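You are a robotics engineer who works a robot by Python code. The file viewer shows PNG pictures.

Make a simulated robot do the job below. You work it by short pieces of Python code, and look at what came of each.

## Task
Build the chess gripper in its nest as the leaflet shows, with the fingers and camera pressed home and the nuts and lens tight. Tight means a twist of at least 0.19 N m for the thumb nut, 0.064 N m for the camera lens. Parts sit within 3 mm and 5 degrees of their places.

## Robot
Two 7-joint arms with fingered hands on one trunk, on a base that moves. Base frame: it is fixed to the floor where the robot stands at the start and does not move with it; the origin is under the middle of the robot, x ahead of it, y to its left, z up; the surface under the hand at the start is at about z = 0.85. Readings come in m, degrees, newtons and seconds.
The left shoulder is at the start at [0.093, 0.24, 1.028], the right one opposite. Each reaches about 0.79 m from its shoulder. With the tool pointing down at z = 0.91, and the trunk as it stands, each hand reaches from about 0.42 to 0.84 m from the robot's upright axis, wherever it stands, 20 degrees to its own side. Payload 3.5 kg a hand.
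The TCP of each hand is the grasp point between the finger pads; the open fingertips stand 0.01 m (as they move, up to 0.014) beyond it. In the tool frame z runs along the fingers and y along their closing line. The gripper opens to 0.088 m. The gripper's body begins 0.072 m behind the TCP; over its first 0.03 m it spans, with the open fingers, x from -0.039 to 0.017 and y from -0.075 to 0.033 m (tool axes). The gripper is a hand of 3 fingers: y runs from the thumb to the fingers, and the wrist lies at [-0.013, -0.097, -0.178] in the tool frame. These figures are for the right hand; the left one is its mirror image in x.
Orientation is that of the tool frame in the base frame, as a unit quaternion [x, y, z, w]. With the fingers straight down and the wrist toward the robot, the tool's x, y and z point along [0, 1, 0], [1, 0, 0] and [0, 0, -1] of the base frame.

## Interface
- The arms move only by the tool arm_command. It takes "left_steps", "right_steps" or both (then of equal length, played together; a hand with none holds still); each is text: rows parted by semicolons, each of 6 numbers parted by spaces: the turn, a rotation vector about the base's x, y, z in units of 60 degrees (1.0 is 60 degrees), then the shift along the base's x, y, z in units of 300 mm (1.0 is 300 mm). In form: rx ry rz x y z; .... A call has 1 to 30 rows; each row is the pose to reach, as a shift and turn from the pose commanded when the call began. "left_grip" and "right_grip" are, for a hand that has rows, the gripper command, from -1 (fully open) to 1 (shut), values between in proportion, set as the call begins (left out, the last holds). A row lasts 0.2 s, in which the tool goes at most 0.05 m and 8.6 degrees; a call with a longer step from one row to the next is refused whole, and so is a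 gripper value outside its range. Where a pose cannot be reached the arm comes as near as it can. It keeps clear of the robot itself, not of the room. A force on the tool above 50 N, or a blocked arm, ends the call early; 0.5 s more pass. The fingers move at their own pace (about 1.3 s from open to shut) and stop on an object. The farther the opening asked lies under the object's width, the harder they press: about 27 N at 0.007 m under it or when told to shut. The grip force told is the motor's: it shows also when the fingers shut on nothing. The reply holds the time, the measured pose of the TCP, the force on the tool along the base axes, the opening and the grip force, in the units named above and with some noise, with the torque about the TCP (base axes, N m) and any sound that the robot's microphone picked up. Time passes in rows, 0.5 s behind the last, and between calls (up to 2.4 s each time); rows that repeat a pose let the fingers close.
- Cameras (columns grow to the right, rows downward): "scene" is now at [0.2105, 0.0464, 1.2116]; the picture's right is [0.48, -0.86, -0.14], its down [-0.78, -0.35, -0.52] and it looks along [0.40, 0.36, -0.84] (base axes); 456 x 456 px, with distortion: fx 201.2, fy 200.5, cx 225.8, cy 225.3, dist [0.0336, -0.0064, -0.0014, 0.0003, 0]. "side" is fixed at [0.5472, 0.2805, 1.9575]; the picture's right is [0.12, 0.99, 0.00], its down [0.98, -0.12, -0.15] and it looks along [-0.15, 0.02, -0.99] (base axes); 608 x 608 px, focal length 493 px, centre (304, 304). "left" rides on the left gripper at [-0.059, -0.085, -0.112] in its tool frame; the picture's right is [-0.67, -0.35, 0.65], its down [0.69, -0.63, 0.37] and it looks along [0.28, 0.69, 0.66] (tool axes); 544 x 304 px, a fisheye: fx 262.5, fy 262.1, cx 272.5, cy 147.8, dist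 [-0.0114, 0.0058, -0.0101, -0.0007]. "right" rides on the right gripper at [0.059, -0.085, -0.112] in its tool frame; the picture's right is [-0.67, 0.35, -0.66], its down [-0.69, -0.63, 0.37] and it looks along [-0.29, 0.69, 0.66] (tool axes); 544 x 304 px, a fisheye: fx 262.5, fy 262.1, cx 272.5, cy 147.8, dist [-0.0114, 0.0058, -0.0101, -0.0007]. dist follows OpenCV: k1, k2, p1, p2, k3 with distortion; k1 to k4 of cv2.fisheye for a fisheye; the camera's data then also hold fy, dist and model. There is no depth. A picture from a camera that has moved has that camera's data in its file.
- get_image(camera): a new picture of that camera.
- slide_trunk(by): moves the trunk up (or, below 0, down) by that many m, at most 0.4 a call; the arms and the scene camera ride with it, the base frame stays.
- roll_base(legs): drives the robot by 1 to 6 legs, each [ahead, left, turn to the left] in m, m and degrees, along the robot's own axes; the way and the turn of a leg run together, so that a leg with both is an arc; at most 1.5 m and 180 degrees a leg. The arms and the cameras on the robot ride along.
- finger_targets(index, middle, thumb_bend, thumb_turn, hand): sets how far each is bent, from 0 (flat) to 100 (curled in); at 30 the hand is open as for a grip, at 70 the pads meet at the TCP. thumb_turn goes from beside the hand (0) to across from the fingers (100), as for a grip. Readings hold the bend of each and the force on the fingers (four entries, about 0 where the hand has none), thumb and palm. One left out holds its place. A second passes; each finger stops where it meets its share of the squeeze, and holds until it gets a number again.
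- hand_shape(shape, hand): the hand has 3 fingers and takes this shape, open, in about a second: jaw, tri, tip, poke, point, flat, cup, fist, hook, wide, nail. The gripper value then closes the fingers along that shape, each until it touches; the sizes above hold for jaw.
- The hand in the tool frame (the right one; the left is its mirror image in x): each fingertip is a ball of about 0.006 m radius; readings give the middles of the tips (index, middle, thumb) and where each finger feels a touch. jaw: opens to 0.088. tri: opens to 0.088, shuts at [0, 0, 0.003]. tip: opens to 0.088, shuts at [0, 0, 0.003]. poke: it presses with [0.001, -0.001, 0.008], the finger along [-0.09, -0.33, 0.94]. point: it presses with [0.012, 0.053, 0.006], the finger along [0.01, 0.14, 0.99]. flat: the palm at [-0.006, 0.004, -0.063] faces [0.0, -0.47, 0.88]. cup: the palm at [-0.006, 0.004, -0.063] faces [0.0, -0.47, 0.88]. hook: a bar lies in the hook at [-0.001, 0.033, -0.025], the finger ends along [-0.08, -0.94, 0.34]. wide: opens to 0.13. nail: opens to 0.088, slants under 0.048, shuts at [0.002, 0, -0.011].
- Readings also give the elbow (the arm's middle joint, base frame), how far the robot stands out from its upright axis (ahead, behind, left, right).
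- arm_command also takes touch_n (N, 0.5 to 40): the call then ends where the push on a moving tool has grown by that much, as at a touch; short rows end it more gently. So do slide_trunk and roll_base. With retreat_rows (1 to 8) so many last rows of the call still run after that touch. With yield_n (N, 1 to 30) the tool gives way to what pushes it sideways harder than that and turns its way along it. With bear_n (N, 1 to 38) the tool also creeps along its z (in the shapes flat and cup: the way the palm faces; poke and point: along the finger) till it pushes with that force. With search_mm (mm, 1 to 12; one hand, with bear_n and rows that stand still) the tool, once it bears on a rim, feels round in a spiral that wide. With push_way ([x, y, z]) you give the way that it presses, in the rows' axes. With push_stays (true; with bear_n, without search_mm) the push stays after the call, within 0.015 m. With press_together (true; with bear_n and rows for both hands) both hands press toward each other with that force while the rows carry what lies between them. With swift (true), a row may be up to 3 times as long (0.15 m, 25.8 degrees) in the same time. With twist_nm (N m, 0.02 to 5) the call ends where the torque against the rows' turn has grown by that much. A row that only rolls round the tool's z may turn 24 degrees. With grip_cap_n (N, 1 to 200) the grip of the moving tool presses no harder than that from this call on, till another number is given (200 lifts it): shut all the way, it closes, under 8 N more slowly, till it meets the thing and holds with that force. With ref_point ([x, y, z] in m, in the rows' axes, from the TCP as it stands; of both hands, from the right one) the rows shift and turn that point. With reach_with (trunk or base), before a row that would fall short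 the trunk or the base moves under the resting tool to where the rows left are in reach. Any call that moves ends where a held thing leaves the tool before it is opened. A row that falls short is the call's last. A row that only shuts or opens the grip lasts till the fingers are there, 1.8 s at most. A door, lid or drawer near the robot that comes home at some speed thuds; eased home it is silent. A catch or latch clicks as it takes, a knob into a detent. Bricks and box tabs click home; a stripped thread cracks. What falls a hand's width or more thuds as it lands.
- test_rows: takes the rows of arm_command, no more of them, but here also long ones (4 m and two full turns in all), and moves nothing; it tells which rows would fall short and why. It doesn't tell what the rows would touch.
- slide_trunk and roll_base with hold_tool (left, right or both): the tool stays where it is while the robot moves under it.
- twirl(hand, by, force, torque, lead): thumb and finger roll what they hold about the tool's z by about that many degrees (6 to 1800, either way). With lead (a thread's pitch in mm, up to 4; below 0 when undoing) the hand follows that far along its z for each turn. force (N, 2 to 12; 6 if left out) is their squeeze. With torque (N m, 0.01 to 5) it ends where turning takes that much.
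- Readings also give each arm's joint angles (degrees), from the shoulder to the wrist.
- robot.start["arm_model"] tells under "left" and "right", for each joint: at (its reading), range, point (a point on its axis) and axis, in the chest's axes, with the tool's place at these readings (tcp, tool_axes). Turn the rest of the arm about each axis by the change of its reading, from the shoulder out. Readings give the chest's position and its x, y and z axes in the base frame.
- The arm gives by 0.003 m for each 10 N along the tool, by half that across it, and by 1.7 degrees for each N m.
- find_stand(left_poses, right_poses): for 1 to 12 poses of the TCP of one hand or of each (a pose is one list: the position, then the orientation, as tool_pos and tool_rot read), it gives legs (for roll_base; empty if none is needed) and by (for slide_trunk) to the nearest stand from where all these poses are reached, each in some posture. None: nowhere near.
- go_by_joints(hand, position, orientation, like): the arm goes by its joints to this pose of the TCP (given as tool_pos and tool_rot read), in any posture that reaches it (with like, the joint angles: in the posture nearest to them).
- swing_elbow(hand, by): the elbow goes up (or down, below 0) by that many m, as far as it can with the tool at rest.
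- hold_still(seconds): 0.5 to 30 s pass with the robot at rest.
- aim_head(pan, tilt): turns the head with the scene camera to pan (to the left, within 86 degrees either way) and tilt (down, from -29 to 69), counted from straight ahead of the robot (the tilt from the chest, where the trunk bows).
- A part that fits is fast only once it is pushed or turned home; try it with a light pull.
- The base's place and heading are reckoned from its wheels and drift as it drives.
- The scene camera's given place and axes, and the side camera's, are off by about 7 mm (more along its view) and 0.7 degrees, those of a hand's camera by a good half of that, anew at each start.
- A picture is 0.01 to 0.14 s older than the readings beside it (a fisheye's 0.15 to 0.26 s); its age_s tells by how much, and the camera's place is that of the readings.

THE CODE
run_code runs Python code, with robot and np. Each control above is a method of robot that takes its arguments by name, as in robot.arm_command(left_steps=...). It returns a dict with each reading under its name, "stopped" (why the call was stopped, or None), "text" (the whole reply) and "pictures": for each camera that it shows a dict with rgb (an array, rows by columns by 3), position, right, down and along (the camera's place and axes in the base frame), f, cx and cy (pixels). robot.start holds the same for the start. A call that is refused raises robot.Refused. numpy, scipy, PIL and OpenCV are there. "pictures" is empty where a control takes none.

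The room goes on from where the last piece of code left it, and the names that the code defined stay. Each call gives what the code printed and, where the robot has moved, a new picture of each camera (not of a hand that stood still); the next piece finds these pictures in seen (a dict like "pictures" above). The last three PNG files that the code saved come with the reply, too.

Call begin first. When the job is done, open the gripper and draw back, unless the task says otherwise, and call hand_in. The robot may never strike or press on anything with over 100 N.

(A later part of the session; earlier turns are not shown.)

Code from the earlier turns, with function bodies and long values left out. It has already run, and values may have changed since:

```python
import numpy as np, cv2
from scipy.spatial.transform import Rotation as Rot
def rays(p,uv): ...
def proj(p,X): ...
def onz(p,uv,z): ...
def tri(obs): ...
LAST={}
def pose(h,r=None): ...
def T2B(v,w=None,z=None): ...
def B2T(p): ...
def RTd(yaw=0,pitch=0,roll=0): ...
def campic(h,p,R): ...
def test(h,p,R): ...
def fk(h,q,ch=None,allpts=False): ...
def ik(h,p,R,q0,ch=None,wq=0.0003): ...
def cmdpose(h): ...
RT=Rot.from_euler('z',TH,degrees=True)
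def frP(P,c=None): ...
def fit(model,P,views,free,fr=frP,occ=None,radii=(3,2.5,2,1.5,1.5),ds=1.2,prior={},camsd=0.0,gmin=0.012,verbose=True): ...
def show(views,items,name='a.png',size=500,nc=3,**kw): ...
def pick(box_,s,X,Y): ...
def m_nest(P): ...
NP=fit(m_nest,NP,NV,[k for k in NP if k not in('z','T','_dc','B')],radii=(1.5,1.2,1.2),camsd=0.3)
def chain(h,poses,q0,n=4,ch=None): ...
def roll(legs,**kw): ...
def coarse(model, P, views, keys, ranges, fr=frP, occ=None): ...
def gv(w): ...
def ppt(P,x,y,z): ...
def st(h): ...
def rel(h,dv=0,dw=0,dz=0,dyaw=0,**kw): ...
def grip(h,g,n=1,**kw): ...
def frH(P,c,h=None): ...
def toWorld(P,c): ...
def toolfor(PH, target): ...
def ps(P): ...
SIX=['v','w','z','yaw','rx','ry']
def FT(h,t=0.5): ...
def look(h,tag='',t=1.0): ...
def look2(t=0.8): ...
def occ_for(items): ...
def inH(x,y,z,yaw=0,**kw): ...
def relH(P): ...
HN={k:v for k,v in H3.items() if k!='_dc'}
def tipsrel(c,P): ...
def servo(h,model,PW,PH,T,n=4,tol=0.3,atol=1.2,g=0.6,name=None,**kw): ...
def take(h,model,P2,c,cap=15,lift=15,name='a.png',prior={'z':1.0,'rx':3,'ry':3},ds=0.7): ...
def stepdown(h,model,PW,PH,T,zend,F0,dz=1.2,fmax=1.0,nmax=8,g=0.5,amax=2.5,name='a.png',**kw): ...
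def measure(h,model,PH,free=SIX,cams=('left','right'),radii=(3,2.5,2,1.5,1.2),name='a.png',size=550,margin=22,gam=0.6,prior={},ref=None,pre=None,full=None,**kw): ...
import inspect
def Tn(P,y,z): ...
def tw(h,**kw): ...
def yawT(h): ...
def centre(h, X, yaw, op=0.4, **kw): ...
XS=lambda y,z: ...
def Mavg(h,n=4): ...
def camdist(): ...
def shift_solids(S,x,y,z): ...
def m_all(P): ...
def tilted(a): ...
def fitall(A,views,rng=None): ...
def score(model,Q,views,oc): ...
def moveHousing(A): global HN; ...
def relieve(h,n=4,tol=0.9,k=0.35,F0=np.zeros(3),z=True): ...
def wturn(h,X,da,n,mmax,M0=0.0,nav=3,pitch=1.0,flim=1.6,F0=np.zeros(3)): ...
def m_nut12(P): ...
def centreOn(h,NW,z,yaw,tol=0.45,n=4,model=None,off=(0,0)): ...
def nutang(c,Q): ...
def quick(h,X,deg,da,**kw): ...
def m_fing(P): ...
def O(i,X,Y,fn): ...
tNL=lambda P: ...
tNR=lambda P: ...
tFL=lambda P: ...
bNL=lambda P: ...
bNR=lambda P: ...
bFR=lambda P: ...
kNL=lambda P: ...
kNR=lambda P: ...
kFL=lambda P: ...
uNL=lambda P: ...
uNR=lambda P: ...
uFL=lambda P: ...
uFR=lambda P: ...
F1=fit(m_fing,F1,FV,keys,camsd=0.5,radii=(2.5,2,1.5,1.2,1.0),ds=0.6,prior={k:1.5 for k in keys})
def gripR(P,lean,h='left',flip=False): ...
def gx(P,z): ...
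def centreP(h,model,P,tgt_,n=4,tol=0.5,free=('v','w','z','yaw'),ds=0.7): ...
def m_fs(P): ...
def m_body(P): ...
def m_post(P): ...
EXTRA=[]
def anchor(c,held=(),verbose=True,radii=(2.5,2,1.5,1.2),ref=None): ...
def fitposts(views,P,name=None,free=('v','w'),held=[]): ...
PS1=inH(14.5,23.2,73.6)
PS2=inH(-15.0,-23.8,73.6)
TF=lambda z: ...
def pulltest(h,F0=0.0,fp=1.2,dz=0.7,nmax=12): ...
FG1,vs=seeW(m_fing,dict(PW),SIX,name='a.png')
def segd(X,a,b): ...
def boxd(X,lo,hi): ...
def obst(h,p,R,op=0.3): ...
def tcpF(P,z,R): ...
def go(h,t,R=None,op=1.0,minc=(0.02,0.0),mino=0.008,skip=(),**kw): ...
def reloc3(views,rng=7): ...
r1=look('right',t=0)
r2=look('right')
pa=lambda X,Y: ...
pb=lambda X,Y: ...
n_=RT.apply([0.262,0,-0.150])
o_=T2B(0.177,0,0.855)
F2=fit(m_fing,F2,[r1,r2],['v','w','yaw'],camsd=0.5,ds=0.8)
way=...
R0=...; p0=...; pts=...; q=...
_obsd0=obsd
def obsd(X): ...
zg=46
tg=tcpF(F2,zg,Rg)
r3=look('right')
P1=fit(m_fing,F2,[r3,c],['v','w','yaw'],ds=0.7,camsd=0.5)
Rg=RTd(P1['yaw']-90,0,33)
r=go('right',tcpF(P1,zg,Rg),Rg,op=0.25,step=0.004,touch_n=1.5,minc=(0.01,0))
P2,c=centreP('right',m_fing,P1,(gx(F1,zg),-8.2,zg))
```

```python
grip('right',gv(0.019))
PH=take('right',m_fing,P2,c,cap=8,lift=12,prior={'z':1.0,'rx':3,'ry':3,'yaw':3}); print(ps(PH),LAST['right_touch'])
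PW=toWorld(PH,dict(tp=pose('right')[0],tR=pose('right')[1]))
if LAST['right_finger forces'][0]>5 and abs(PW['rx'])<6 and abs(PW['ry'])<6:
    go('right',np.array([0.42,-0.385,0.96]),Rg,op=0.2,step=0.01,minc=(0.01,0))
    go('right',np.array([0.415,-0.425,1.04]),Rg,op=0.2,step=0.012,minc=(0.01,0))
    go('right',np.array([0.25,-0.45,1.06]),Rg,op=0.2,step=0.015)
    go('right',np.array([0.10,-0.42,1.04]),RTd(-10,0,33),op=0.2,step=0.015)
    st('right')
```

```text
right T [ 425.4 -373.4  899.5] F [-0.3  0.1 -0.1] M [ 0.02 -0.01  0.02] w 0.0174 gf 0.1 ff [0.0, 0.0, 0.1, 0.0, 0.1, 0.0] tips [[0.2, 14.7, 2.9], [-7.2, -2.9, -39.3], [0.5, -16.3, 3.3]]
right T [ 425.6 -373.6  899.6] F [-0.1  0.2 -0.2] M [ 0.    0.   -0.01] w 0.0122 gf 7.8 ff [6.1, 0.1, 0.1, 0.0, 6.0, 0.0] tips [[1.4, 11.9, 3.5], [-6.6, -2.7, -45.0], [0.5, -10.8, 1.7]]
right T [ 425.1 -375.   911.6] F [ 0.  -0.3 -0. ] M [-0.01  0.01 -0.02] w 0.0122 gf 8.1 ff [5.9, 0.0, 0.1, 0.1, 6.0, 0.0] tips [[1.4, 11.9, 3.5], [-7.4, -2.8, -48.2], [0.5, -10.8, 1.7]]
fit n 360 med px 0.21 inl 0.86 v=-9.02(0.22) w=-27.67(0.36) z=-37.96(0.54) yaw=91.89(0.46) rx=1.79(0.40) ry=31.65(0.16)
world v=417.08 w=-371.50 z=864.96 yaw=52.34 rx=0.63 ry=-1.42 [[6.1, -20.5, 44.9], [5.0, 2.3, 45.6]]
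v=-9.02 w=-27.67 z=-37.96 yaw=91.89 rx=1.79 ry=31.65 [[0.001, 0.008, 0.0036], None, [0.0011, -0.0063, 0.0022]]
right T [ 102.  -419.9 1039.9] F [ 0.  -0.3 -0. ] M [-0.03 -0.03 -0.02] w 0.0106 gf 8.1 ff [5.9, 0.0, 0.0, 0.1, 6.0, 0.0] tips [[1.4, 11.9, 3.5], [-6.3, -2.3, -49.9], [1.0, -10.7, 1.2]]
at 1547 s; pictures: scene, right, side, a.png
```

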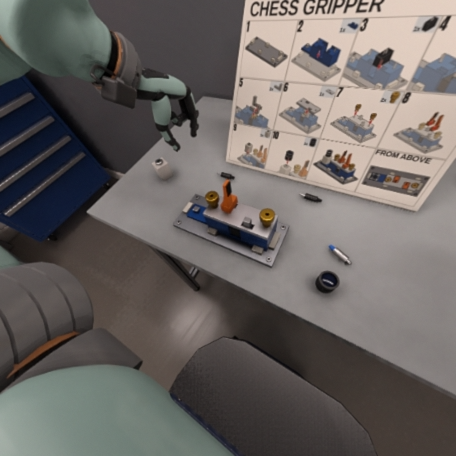

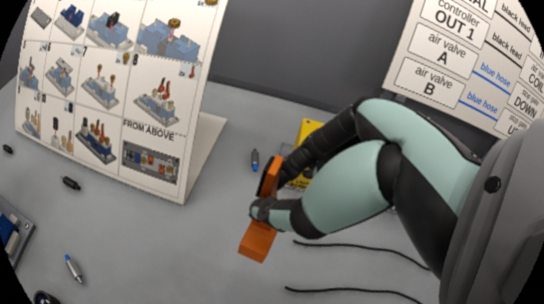

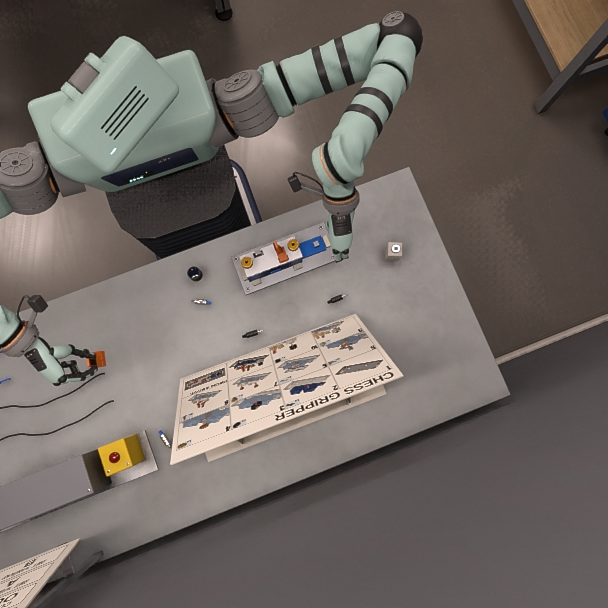

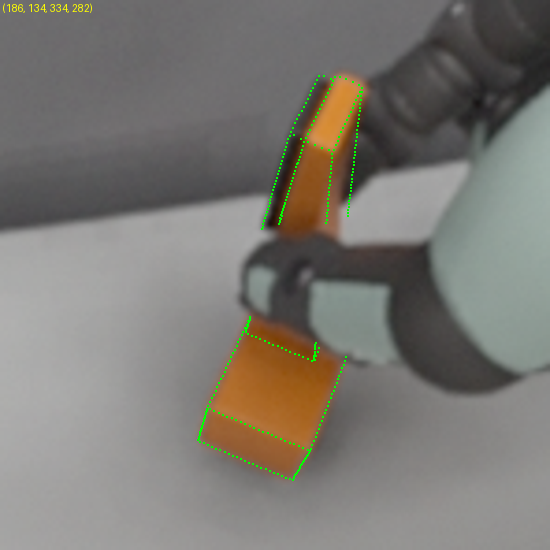

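```python
roll([[-0.08,0,0],[0,0.18,0]])
go('left',np.array([0.05,0.10,1.01]),RTd(-25),op=0.3,step=0.025); v1=look('left')
reloc3([v1])
c=look('right'); PH=fit(m_fing,PH,[c],SIX,fr=frH,radii=(3,2.5,2,1.5,1.2),ds=0.7,prior={'z':1,'rx':3,'ry':3,'yaw':3}); PH.pop('_dc'); print(ps(PH))
TF=lambda z: inH(-15.0+7.2,-23.8,z,yaw=90)
for z in(110,75,60):
    p,R=toolfor(PH,TF(z)); print(B2T(p),obst('right',p,R,0.15),test('right',p,R)[:100].replace('\n',' '))
show([v1],[(m_body,HN,frP,occ_for(EXTRA))],'c.png',size=600,margin=10,gam=0.6)
```

```text
roll None [-0.1707, 0.1386, 13.3] [-0.4616 -0.0217  0.    ]
fit n 1485 med px 0.33 inl 0.80 v=0.23(0.40) w=-36.33(0.40) yaw=0.25(0.03)
 cam shifts [[-0.0, 0.0, 0.7]]
frame shift [ 1.  -3.7  0. ] 0.17
fit n 351 med px 0.24 inl 0.85 v=-8.12(0.24) w=-28.49(0.37) z=-39.25(0.56) yaw=90.64(0.48) rx=0.59(0.42) ry=31.69(0.15)
v=-8.12 w=-28.49 z=-39.25 yaw=90.64 rx=0.59 ry=31.69
[-0.0007 -0.0529  1.0167] {'housing': 0.086, 'nuts': 0.056, 'fing0': 0.03, 'ybox': 0.407, 'wall': 0.441, 'leaf': 0.198, 'stand': 0.221} every row is in reach right fingertips at the last pose, as now bent (base frame): [[0.295, 0.226, 1
[-0.0007 -0.0529  0.9817] {'housing': 0.051, 'nuts': 0.026, 'fing0': 0.018, 'ybox': 0.396, 'wall': 0.441, 'leaf': 0.18, 'stand': 0.197} every row is in reach right fingertips at the last pose, as now bent (base frame): [[0.295, 0.226, 0
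[-0.0007 -0.0529  0.9667] {'housing': 0.036, 'nuts': 0.015, 'fing0': 0.02, 'ybox': 0.393, 'wall': 0.441, 'leaf': 0.173, 'stand': 0.187} every row is in reach right fingertips at the last pose, as now bent (base frame): [[0.295, 0.226, 0
at 1555 s; pictures: scene, right, left, side, c.png
```

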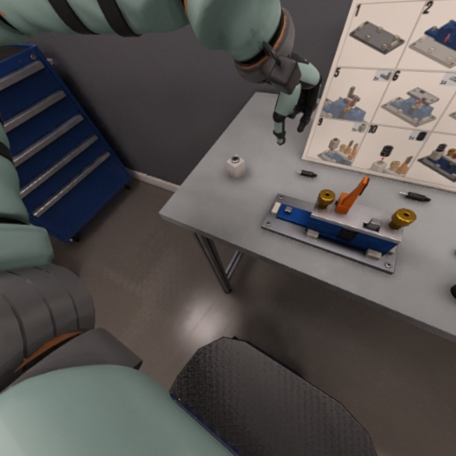

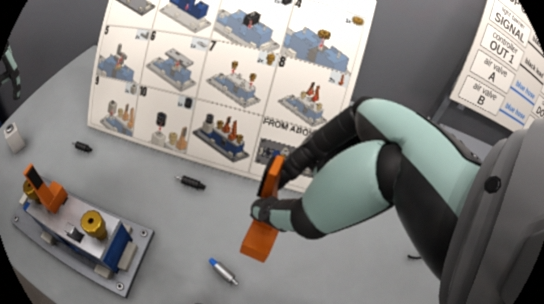

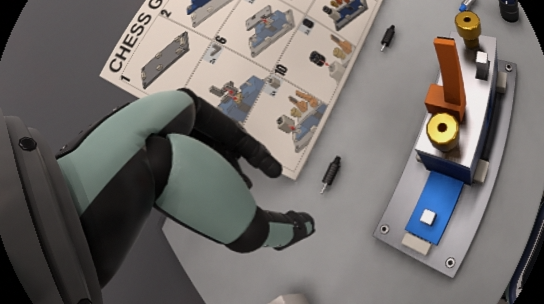

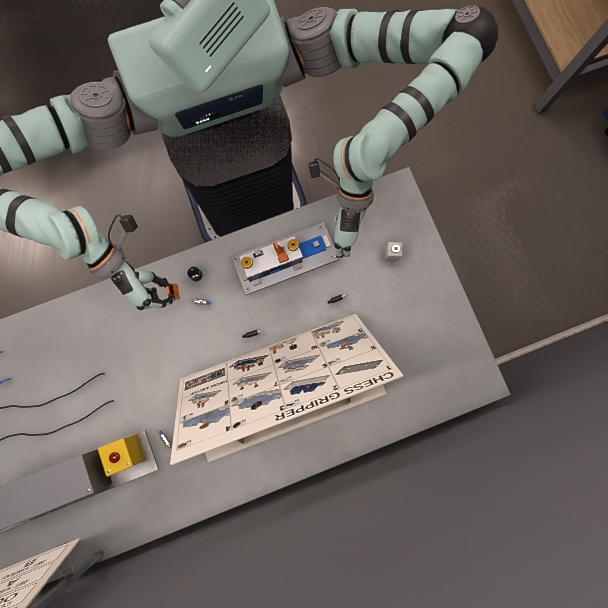

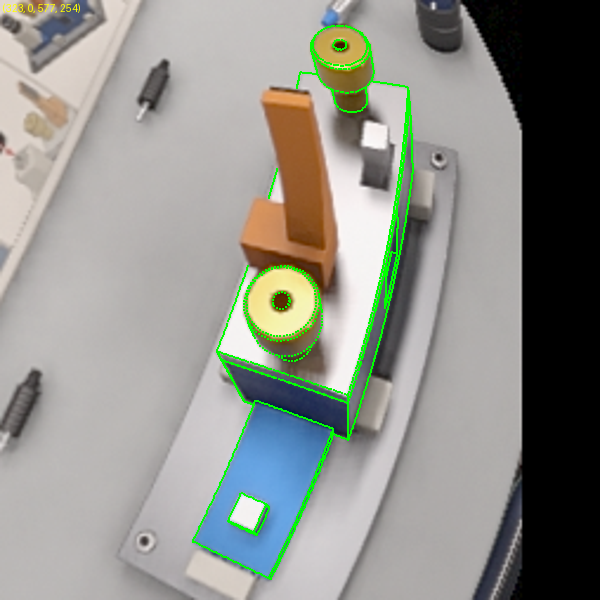

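```python
grip('left',gv(0.012))
for t,y in[((0.0,0.075,0.975),-15),((0.0,0.075,0.975),-25),((0.02,0.07,0.975),-25),((-0.02,0.08,0.975),-25),((0.0,0.075,0.99),-30)]:
    cc=campic('left',T2B(np.array(t)),RTd(y)); print(t,y,proj(cc,[T2B(ppt(HN,-15,-23.8,70)),T2B(ppt(HN,0,-14,140))]).round(0).tolist(),obst('left',T2B(np.array(t)),RTd(y),0.15)['nuts'],test('left',T2B(np.array(t)),RTd(y))[:25])
go('left',np.array([0.0,0.078,0.985]),RTd(-25),op=0.15,step=0.015)
PV=[anchor(look('left'))]
p,R=toolfor(PH,TF(112))
go('right',B2T(p)+[-0.0,-0.07,0.01],R,op=0.15,step=0.02); 
L=look2(); PWt=toWorld(PH,L['right']); PV+=[anchor(L['right'],[(m_fing,PWt)])]
go('right',B2T(p),R,op=0.15,step=0.012); print(camdist())
PW,PH,vs=measure('right',m_fing,PH,pre=1,name='b.png'); PV+=[vs[0]]
Q=fitposts(PV,PS2,'a.png',free=('v','w','z','yaw'))
```

```text
left T [  49.7  105.6 1009.7] F [-0.1  0.3  0.4] M [0.03 0.03 0.  ] w 0.0098 gf 0.0 ff [0.0, 0.0, 0.1, 0.0, 0.0, 0.1] tips [[0.4, 11.6, 3.1], [7.0, -2.3, -38.9], [0.5, -12.0, 2.8]]
(0.0, 0.075, 0.975) -15 [[435.0, 68.0], [376.0, 2.0]] 0.038 every row is in reach
lef
(0.0, 0.075, 0.975) -25 [[410.0, 59.0], [348.0, 2.0]] 0.036 every row is in reach
lef
(0.02, 0.07, 0.975) -25 [[432.0, 68.0], [373.0, 6.0]] 0.039 every row is in reach
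lef
(-0.02, 0.08, 0.975) -25 [[390.0, 52.0], [327.0, 0.0]] 0.04 every row is in reach
lef
(0.0, 0.075, 0.99) -30 [[403.0, 68.0], [347.0, 19.0]] 0.045 every row is in reach
lef
anchor left [ 0.9 -0.7  0.7]; anchor right [ 0.4 -0.2  0.2]; 0.1348149083238485
anchor left [ 0.1 -0.4  0.3]; anchor right [ 1.3 -0.8  0.4]; fit n 489 med px 0.29 inl 0.83 v=-9.97(0.10) w=-55.32(0.10) z=969.34(0.12) yaw=90.34(0.33) rx=0.43(0.17) ry=-0.22(0.13)
 in housing: x=-9.17 y=-22.67 z=111.07 yaw=90.26 rx=0.43 ry=-0.22
 in hand: v=-7.91 w=-28.88 z=-39.85 yaw=90.75 rx=0.93 ry=31.54
fit n 1218 med px 0.28 inl 0.78 v=-15.70(0.05) w=-57.29(0.06) z=931.72(0.09) yaw=0.21(0.57)
x=-14.90 y=-24.63 z=73.45 yaw=0.13 rx=0.00 ry=0.00
at 1564 s; pictures: scene, right, left, side, b.png, a.png
```

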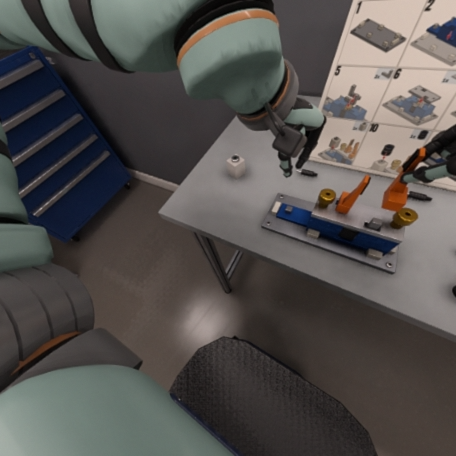

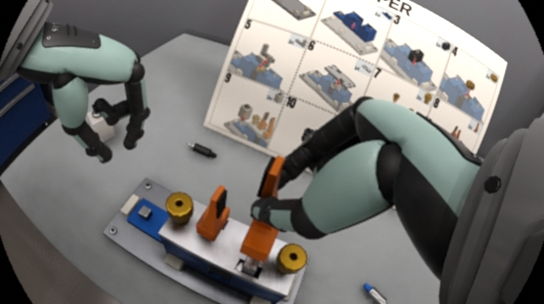

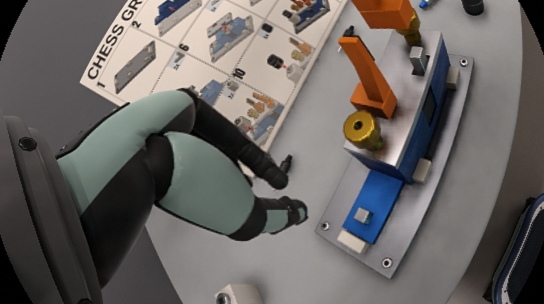

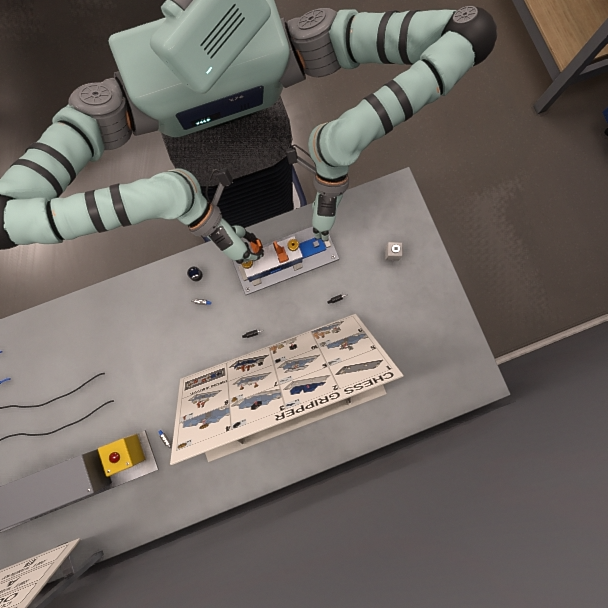

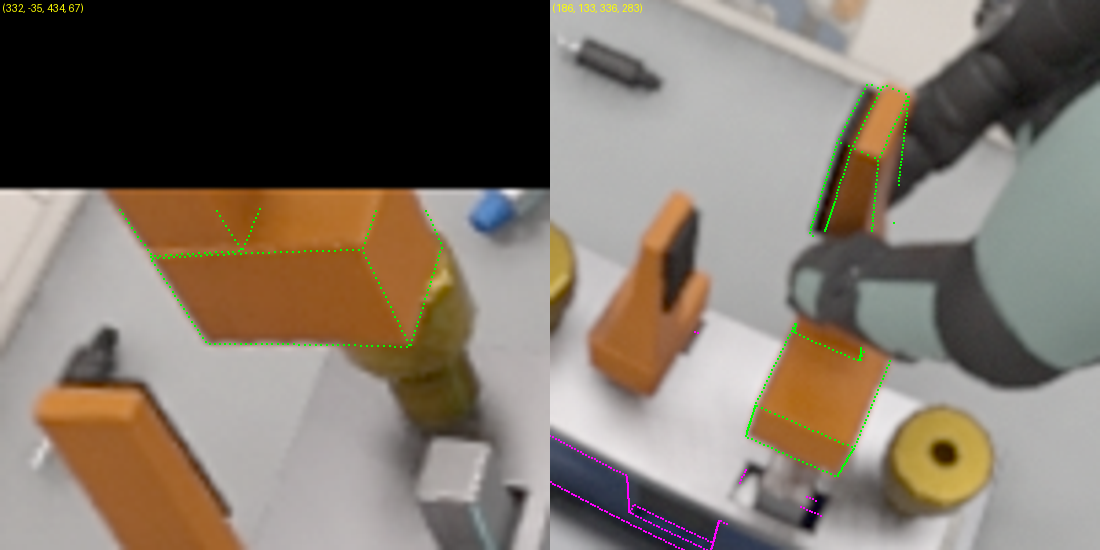

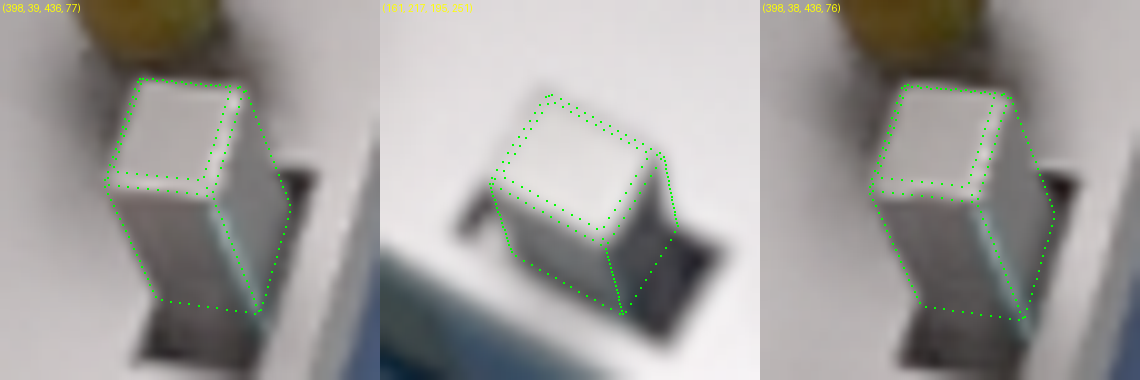

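```python
PS2=inH(-14.9,-24.2,73.5)
TF=lambda z: inH(-14.9+7.2,-24.2,z,yaw=90)
rel('left',dw=-8,dz=4,step=0.006)
PW,PH,vs=servo('right',m_fing,PW,PH,TF(78),n=4,tol=0.3,atol=1.0,name='b.png')
F0=FT('right')[0]; print(F0,camdist())
PW,PH,vs=stepdown('right',m_fing,PW,PH,TF(60),HN['z']+69,-0.2,dz=1.0,fmax=0.9,nmax=10,amax=3)
st('right')
```

```text
anchor left [-0.5 -0.3  0.2]; anchor right [ 1.3 -0.5  0.6];  in housing: x=-9.12 y=-24.36 z=79.61 yaw=91.17 rx=2.37 ry=-0.41
 in hand: v=-9.34 w=-28.00 z=-38.40 yaw=92.40 rx=3.92 ry=30.95
anchor left [-0.6 -0.4 -0.2]; anchor right [ 1.1 -1.   0.6];  in housing: x=-8.41 y=-23.92 z=78.47 yaw=91.15 rx=0.21 ry=-0.70
 in hand: v=-9.34 w=-27.77 z=-38.19 yaw=92.86 rx=3.49 ry=30.75
anchor left [-0.5 -0.4 -0.3]; anchor right [ 1.1 -1.   0.4];  in housing: x=-8.64 y=-24.11 z=78.19 yaw=90.18 rx=0.75 ry=-0.28
 in hand: v=-9.54 w=-27.80 z=-38.16 yaw=92.41 rx=3.98 ry=30.86
anchor left [-0.5 -0.4 -0.2]; anchor right [1.6 0.3 1.5];  in housing: x=-8.28 y=-23.71 z=77.26 yaw=89.52 rx=0.46 ry=0.15
 in hand: v=-9.63 w=-27.84 z=-38.02 yaw=92.08 rx=3.97 ry=31.01
[-0.0103  0.1578  0.3   ] 0.11380465665363433
anchor left [-0.5 -0.4 -0.2]; anchor right [1.6 0.2 0.9];  in housing: x=-7.37 y=-23.83 z=77.17 yaw=91.43 rx=1.51 ry=-0.35
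 in hand: v=-9.01 w=-27.36 z=-38.04 yaw=94.26 rx=6.13 ry=30.38
   F [-0.1 -0.1 -0. ]
anchor left [-0.5 -0.4  0.2]; anchor right [ 1.3 -1.  -0.2];  in housing: x=-7.29 y=-23.90 z=75.95 yaw=91.34 rx=2.74 ry=-0.27
 in hand: v=-8.97 w=-27.60 z=-38.47 yaw=94.19 rx=7.26 ry=30.38
   F [-0.2  0.3 -0.2]
right T [  0.4 -54.4 981.7] F [-0.2  0.3 -0.2] M [-0.03  0.01  0.01] w 0.0152 gf 8.3 ff [6.1, 0.0, 0.0, 0.1, 6.1, 0.1] tips [[0.4, 12.5, 2.8], [-6.3, -2.3, -49.9], [-0.4, -10.4, 0.7]]
at 1575 s; pictures: scene, right, left, side, b.png, a.png
```

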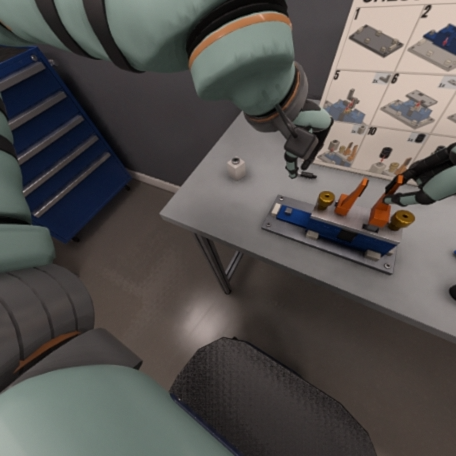

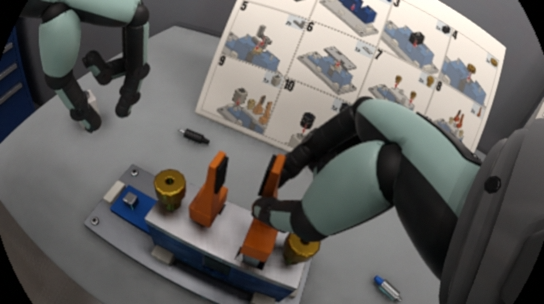

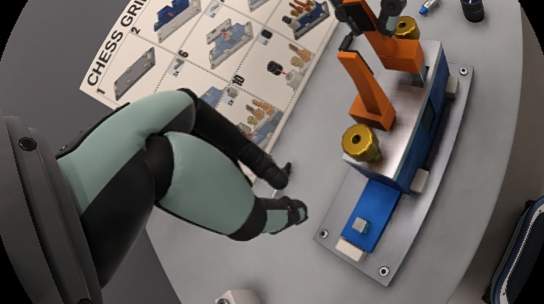

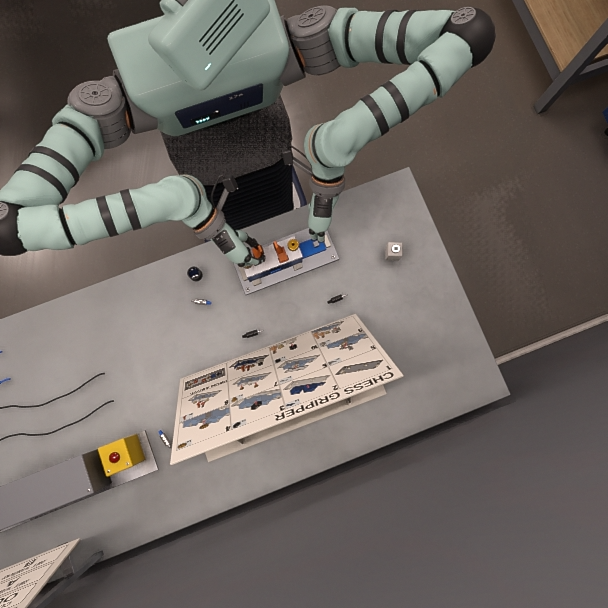

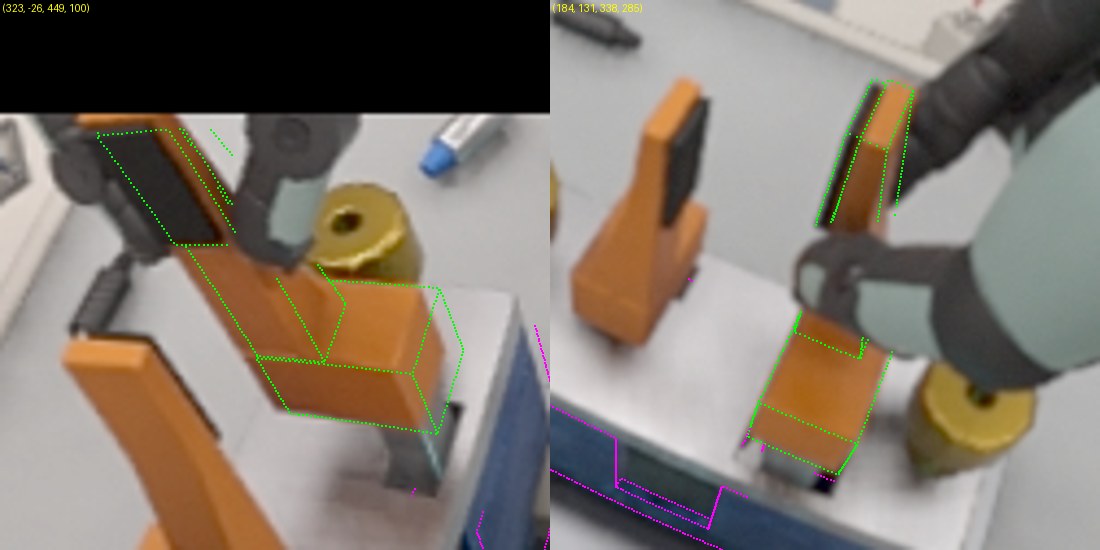

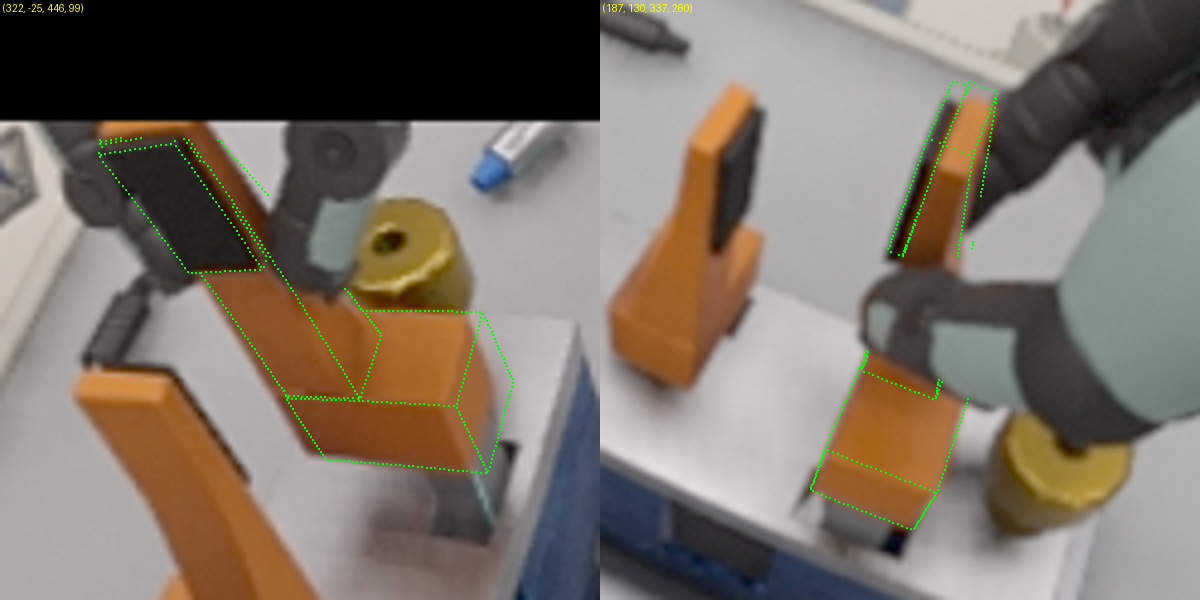

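```python
rel('right',dz=3)
PH=dict(PH,v=-8.1,w=-28.5,z=-39.3,yaw=90.6,rx=0.6,ry=31.7)
PW,PH,vs=measure('right',m_fing,PH,pre=4,radii=(4,3,2.5,2,1.5,1.2),name='b.png',size=700,margin=12)
print(tipsrel(vs[1],PW),LAST['right_touch'])
```

```text
anchor left [-0.5 -0.4 -0.1]; anchor right [ 1.1 -0.1  0.4]; fit n 679 med px 0.30 inl 0.77 v=-4.43(0.12) w=-56.90(0.09) z=936.75(0.12) yaw=91.24(0.29) rx=-0.17(0.17) ry=-0.13(0.10)
 in housing: x=-3.63 y=-24.26 z=78.47 yaw=91.16 rx=-0.17 ry=-0.13
 in hand: v=-5.59 w=-27.48 z=-38.32 yaw=93.98 rx=4.30 ry=30.55
[[  4.8 -16.6  45.5]
 [-26.8   1.8  86.7]
 [  4.4   6.4  45.9]] [[0.0009, 0.0081, 0.0029], None, [-0.0003, -0.0055, 0.0021]]
at 1576 s; pictures: scene, side, b.png
```

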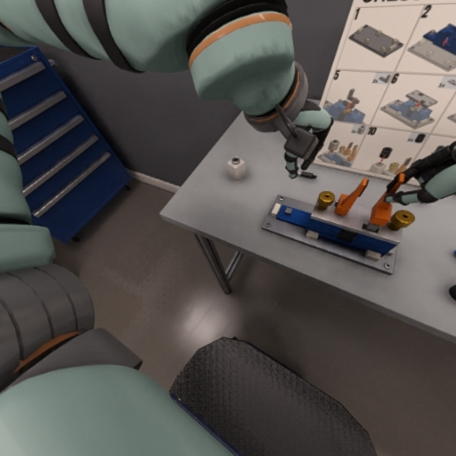

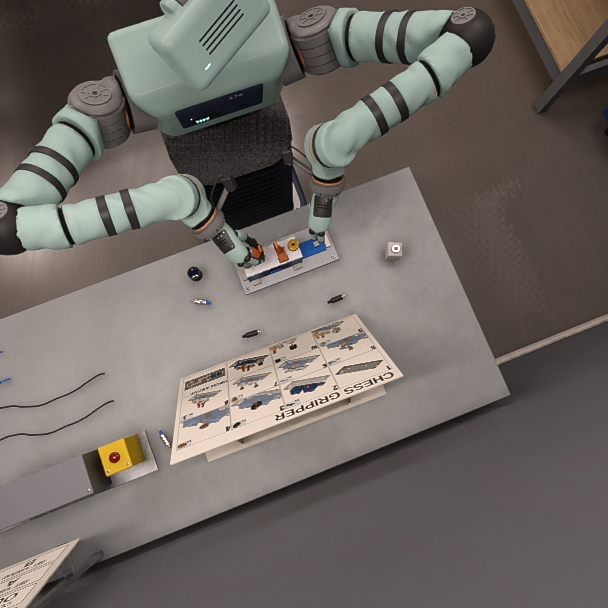

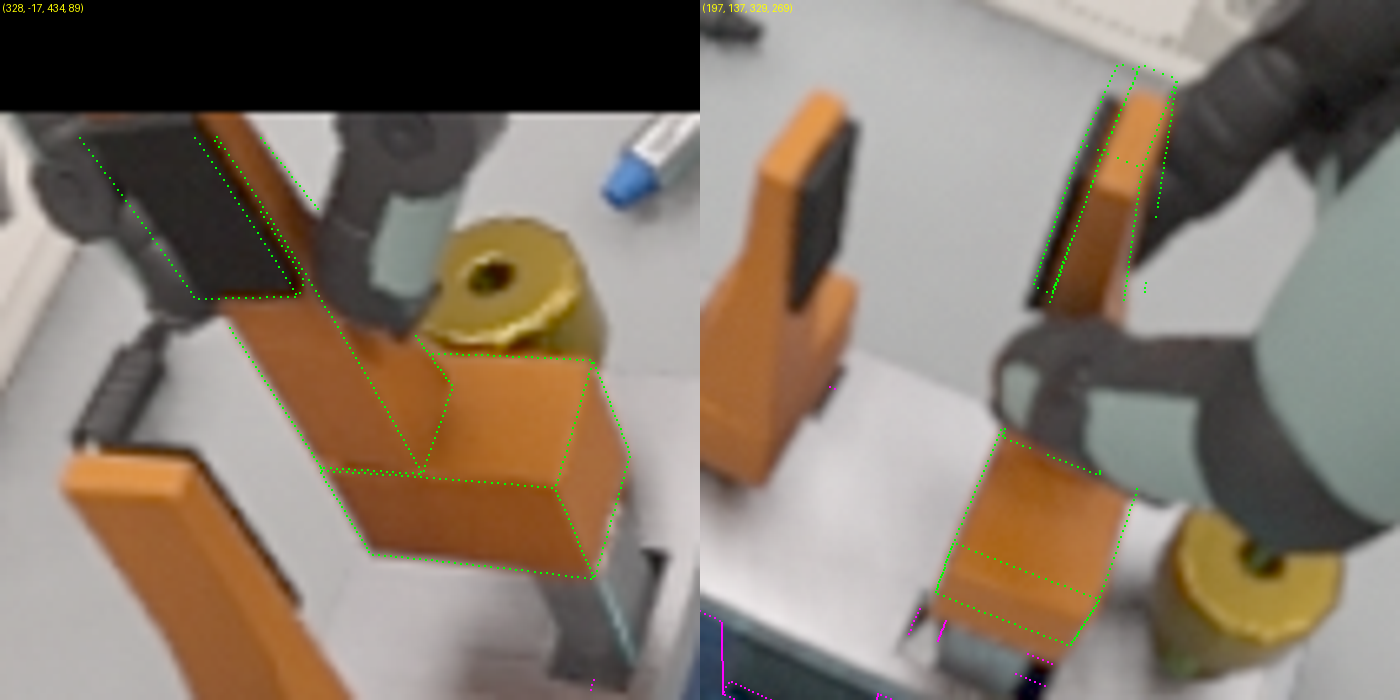

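```python
show(vs,[(m_body,HN,frP,occ_for(EXTRA+[(m_fing,PW)])),(m_fing,FG1),(m_post,PS2,frP,occ_for([(m_fing,PW)]))],'a.png',size=900,margin=25,gam=0.6)
for c in vs:
    Q=fit(m_fing,FG1,[c],['v','w','z'],radii=(4,3,2,1.5,1.2),ds=0.8); print(relH(Q))
    Q=fit(m_fing,PW,[c],SIX,radii=(5,4,3,2,1.5,1.2),ds=0.8,prior={'yaw':2,'rx':2,'ry':2}); print(relH(Q))
```

```text
fit n 480 med px 0.27 inl 0.81 v=11.06(0.23) w=-10.07(0.18) z=918.65(0.32)
x=11.92 y=22.56 z=60.38 yaw=-90.84 rx=0.47 ry=-0.18
fit n 408 med px 0.29 inl 0.84 v=-3.83(0.32) w=-57.72(0.41) z=935.70(0.60) yaw=91.28(0.36) rx=0.17(0.33) ry=-0.25(0.31)
x=-3.04 y=-25.07 z=77.43 yaw=91.20 rx=0.17 ry=-0.25
fit n 459 med px 0.33 inl 0.74 v=7.64(0.37) w=-9.24(0.17) z=917.83(0.61)
x=8.50 y=23.39 z=59.55 yaw=-90.84 rx=0.47 ry=-0.18
fit n 335 med px 0.27 inl 0.74 v=-8.35(0.28) w=-56.61(0.13) z=937.35(0.74) yaw=92.30(0.45) rx=3.10(0.67) ry=-0.58(0.17)
x=-7.56 y=-23.96 z=79.08 yaw=92.23 rx=3.10 ry=-0.58
at 1576 s; pictures: a.png
```

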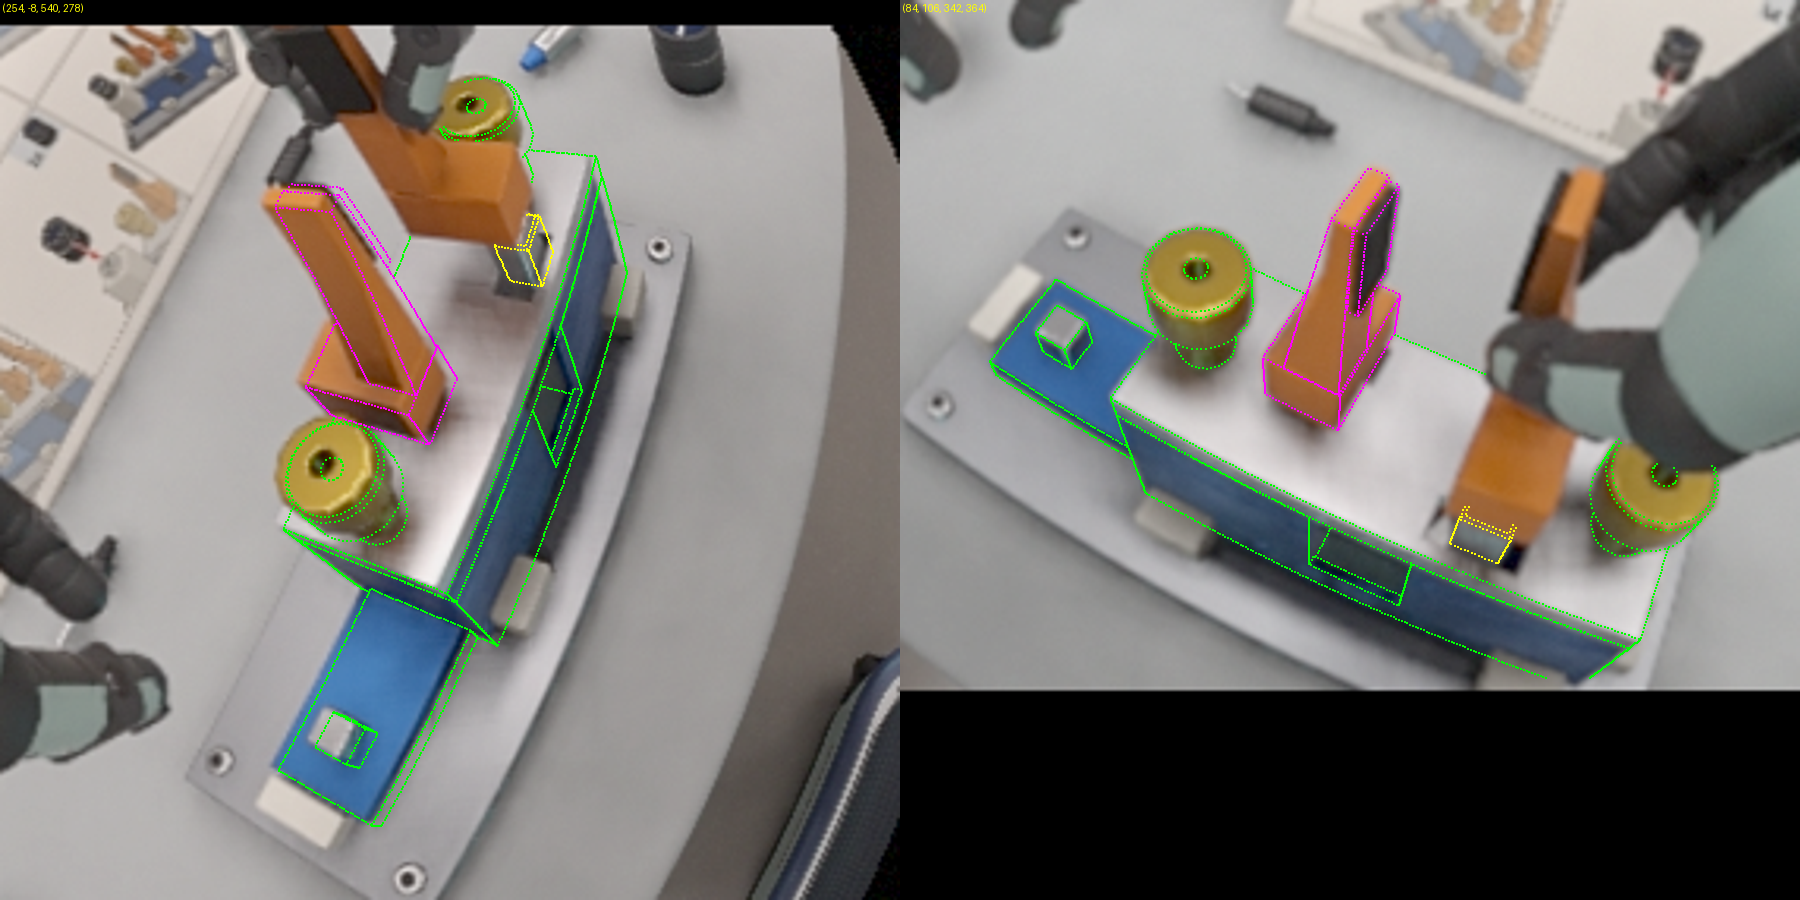

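```python
def anchor(c,held=(),verbose=True,radii=(2.5,2,1.5,1.2),ref=None):
    oc=occ_for([(m_nest,NP),(m_post,PS1),(m_post,PS2)]+EXTRA+list(held))
    P=coarse(m_body,HN,[c],['v','w'],[np.arange(-4,4.1,1.0)]*2,occ=oc)
    P=fit(m_body,P,[c],['v','w','z'],occ=oc,radii=radii,prior={'v':1,'w':1,'z':1},verbose=False,ds=1.5)
    d=np.array([P[k]-HN[k] for k in('v','w','z')])
    if verbose: print('anchor',c['cam'],d.round(1),end='; ')
    s=RT.apply(d*1e-3); return dict(c,position=c['position']-s,tp=c['tp']-s)
L=look2(); EXTRA.append((m_fing,PW)); reloc3([L['left'],L['right']]); EXTRA.pop()
PH=dict(PH,v=-8.5,w=-27.8,z=-38.6,yaw=94,rx=6,ry=30.5)
PW,PH,vs=measure('right',m_fing,PH,pre=2,radii=(4,3,2.5,2,1.5,1.2),name=None)
oc=occ_for([(m_body,HN),(m_fing,PW)]); Q=fit(m_post,PS2,vs,['v','w'],occ=oc,radii=(2,1.5,1.2,1.0),ds=0.4); print(relH(Q))
show(vs,[(m_fing,PW),(m_post,PS2,frP,oc),(m_fing,FG1),(m_body,HN,frP,occ_for(EXTRA+[(m_fing,PW)]))],'a.png',size=800,margin=25,gam=0.6)
```

```text
fit n 2522 med px 0.21 inl 0.84 v=0.89(0.29) w=-32.86(0.28) yaw=-0.23(0.02)
 cam shifts [[-0.6, 0.4, -0.1], [0.6, -0.4, 0.2]]
frame shift [ 1.9 -0.2  0. ] -0.31
anchor left [ 0.7 -0.5 -0. ]; anchor right [-0.6  0.4 -0.2]; fit n 720 med px 0.29 inl 0.80 v=-6.59(0.10) w=-56.01(0.08) z=935.64(0.11) yaw=88.71(0.26) rx=-0.56(0.15) ry=-0.49(0.09)
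 in housing: x=-5.79 y=-23.36 z=77.37 yaw=88.63 rx=-0.56 ry=-0.49
 in hand: v=-7.95 w=-27.34 z=-40.28 yaw=90.67 rx=2.21 ry=30.36
fit n 337 med px 0.36 inl 0.82 v=-15.16(0.07) w=-57.54(0.10)
x=-14.37 y=-24.88 z=73.50 yaw=0.00 rx=0.00 ry=0.00
at 1578 s; pictures: scene, side, a.png
```

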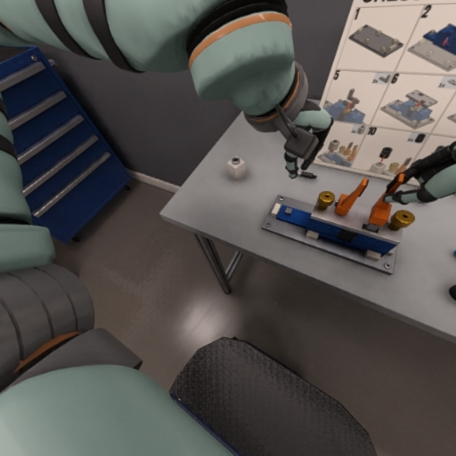

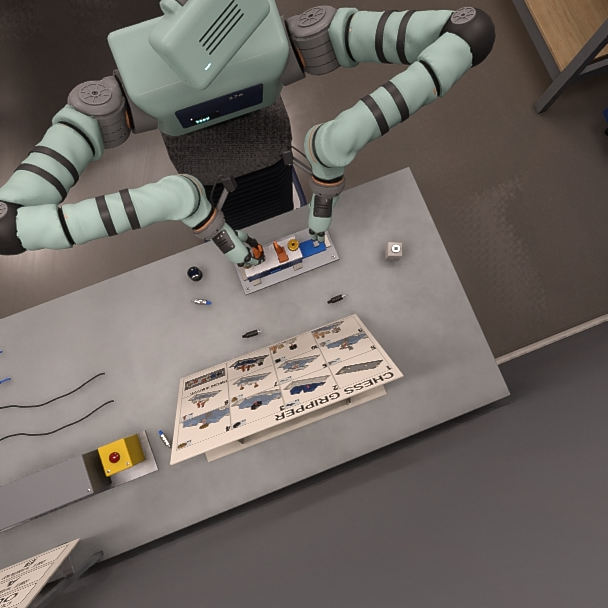

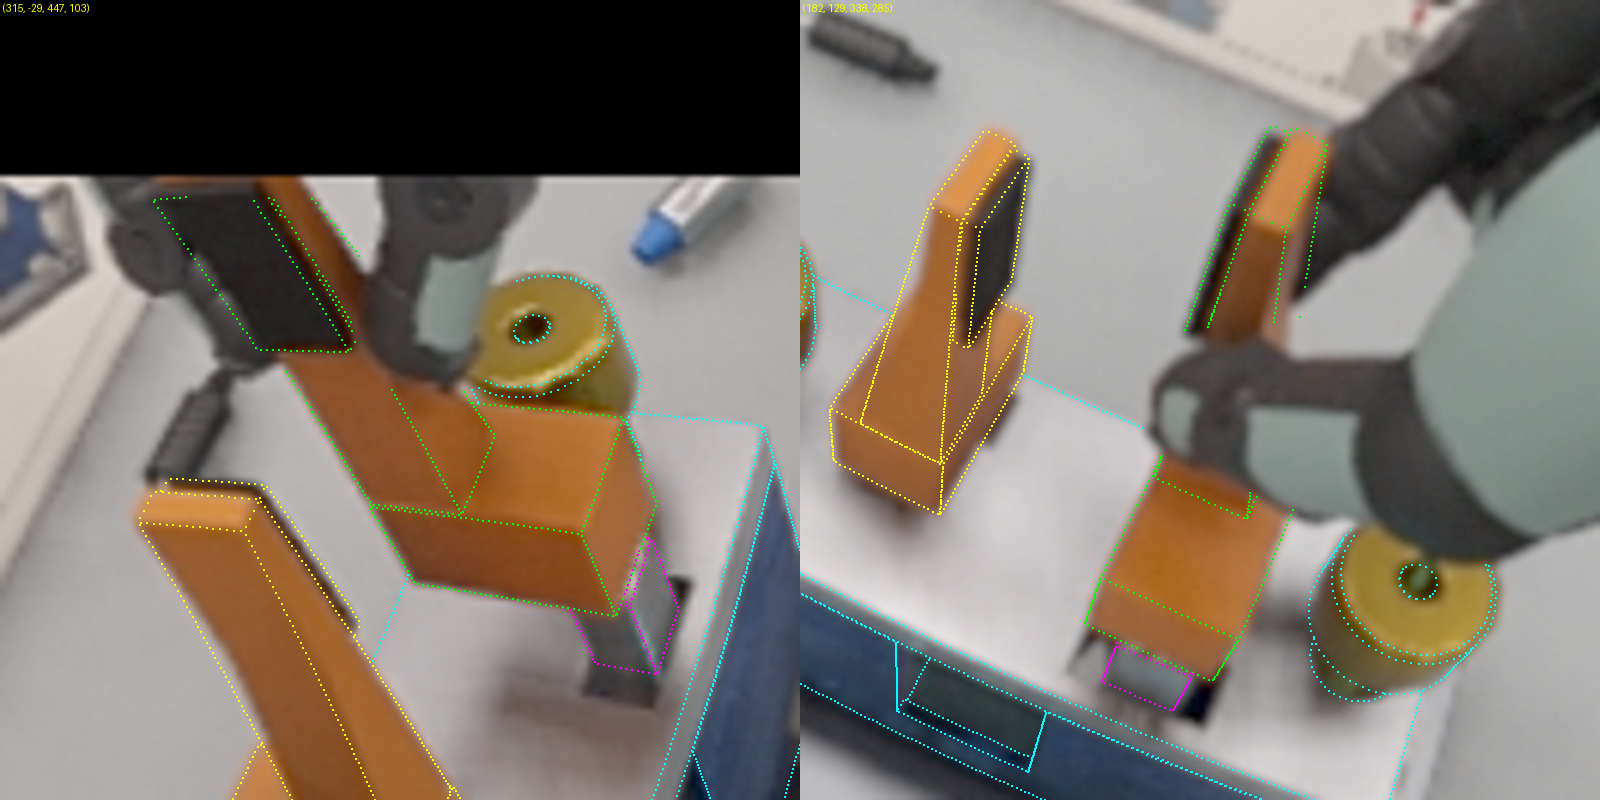

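```python
PS2=inH(-14.6,-24.7,73.5)
TF=lambda z: inH(-14.6+7.2,-24.7,z,yaw=90)
PW,PH,vs=servo('right',m_fing,PW,PH,TF(77.3),n=3,tol=0.3,atol=1.0,name=None)
PW,PH,vs=stepdown('right',m_fing,PW,PH,TF(60),HN['z']+69,-0.1,dz=1.0,fmax=0.9,nmax=10,amax=3.5)
st('right')
```

```text
anchor left [ 0.7 -0.4 -0.2]; anchor right [-0.6 -0.2 -0.3];  in housing: x=-7.21 y=-23.96 z=77.43 yaw=89.71 rx=-0.34 ry=-0.30
 in hand: v=-7.90 w=-27.28 z=-40.29 yaw=90.69 rx=1.92 ry=30.28
anchor left [ 0.7 -0.4 -0.2]; anchor right [-0.6  0.3 -0.2];  in housing: x=-6.72 y=-24.90 z=76.83 yaw=89.33 rx=-0.61 ry=0.18
 in hand: v=-7.89 w=-27.32 z=-40.20 yaw=90.23 rx=1.57 ry=30.39
anchor left [ 0.7 -0.4 -0.1]; anchor right [-1.6 -0.6  0.5];  in housing: x=-7.62 y=-24.47 z=77.80 yaw=89.72 rx=-0.13 ry=-0.07
 in hand: v=-7.83 w=-27.30 z=-40.28 yaw=90.23 rx=1.29 ry=30.35
anchor left [ 0.7 -0.4 -0.2]; anchor right [-0.7 -0.   0.8];  in housing: x=-7.69 y=-24.38 z=77.04 yaw=89.88 rx=0.25 ry=-0.13
 in hand: v=-7.94 w=-27.14 z=-40.14 yaw=90.42 rx=1.75 ry=30.24
   F [ 0. -0.  0.]
anchor left [ 0.6 -0.5 -0. ]; anchor right [-1.5  0.3 -0.6];  in housing: x=-7.70 y=-24.20 z=75.95 yaw=90.06 rx=0.39 ry=-0.19
 in hand: v=-8.10 w=-27.03 z=-40.01 yaw=90.57 rx=1.96 ry=30.20
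   F [-0.   0.1 -0.1]
anchor left [ 0.7 -0.4 -0.1]; anchor right [-0.7 -0.1  0.4];  in housing: x=-9.61 y=-25.17 z=75.54 yaw=87.82 rx=3.92 ry=0.42
 in hand: v=-10.35 w=-27.12 z=-39.69 yaw=88.08 rx=4.25 ry=30.82
   F [-0.  -0.  -0.2]
anchor left [ 0.5 -0.4  0.1]; anchor right [-0.4  0.2  0.6];  in housing: x=-10.03 y=-24.51 z=74.32 yaw=89.30 rx=4.28 ry=0.26
 in hand: v=-10.60 w=-26.89 z=-39.68 yaw=89.70 rx=5.46 ry=30.68
   F [ 0.  -0.   0.2]
right T [ -2.  -54.  981.5] F [ 0.  -0.   0.2] M [-0.01  0.01  0.  ] w 0.012 gf 8.2 ff [6.0, 0.1, 0.0, 0.1, 6.1, 0.1] tips [[1.6, 12.4, 2.6], [-6.3, -2.3, -49.9], [1.1, -9.0, 2.5]]
at 1587 s; pictures: scene, right, side, a.png
```

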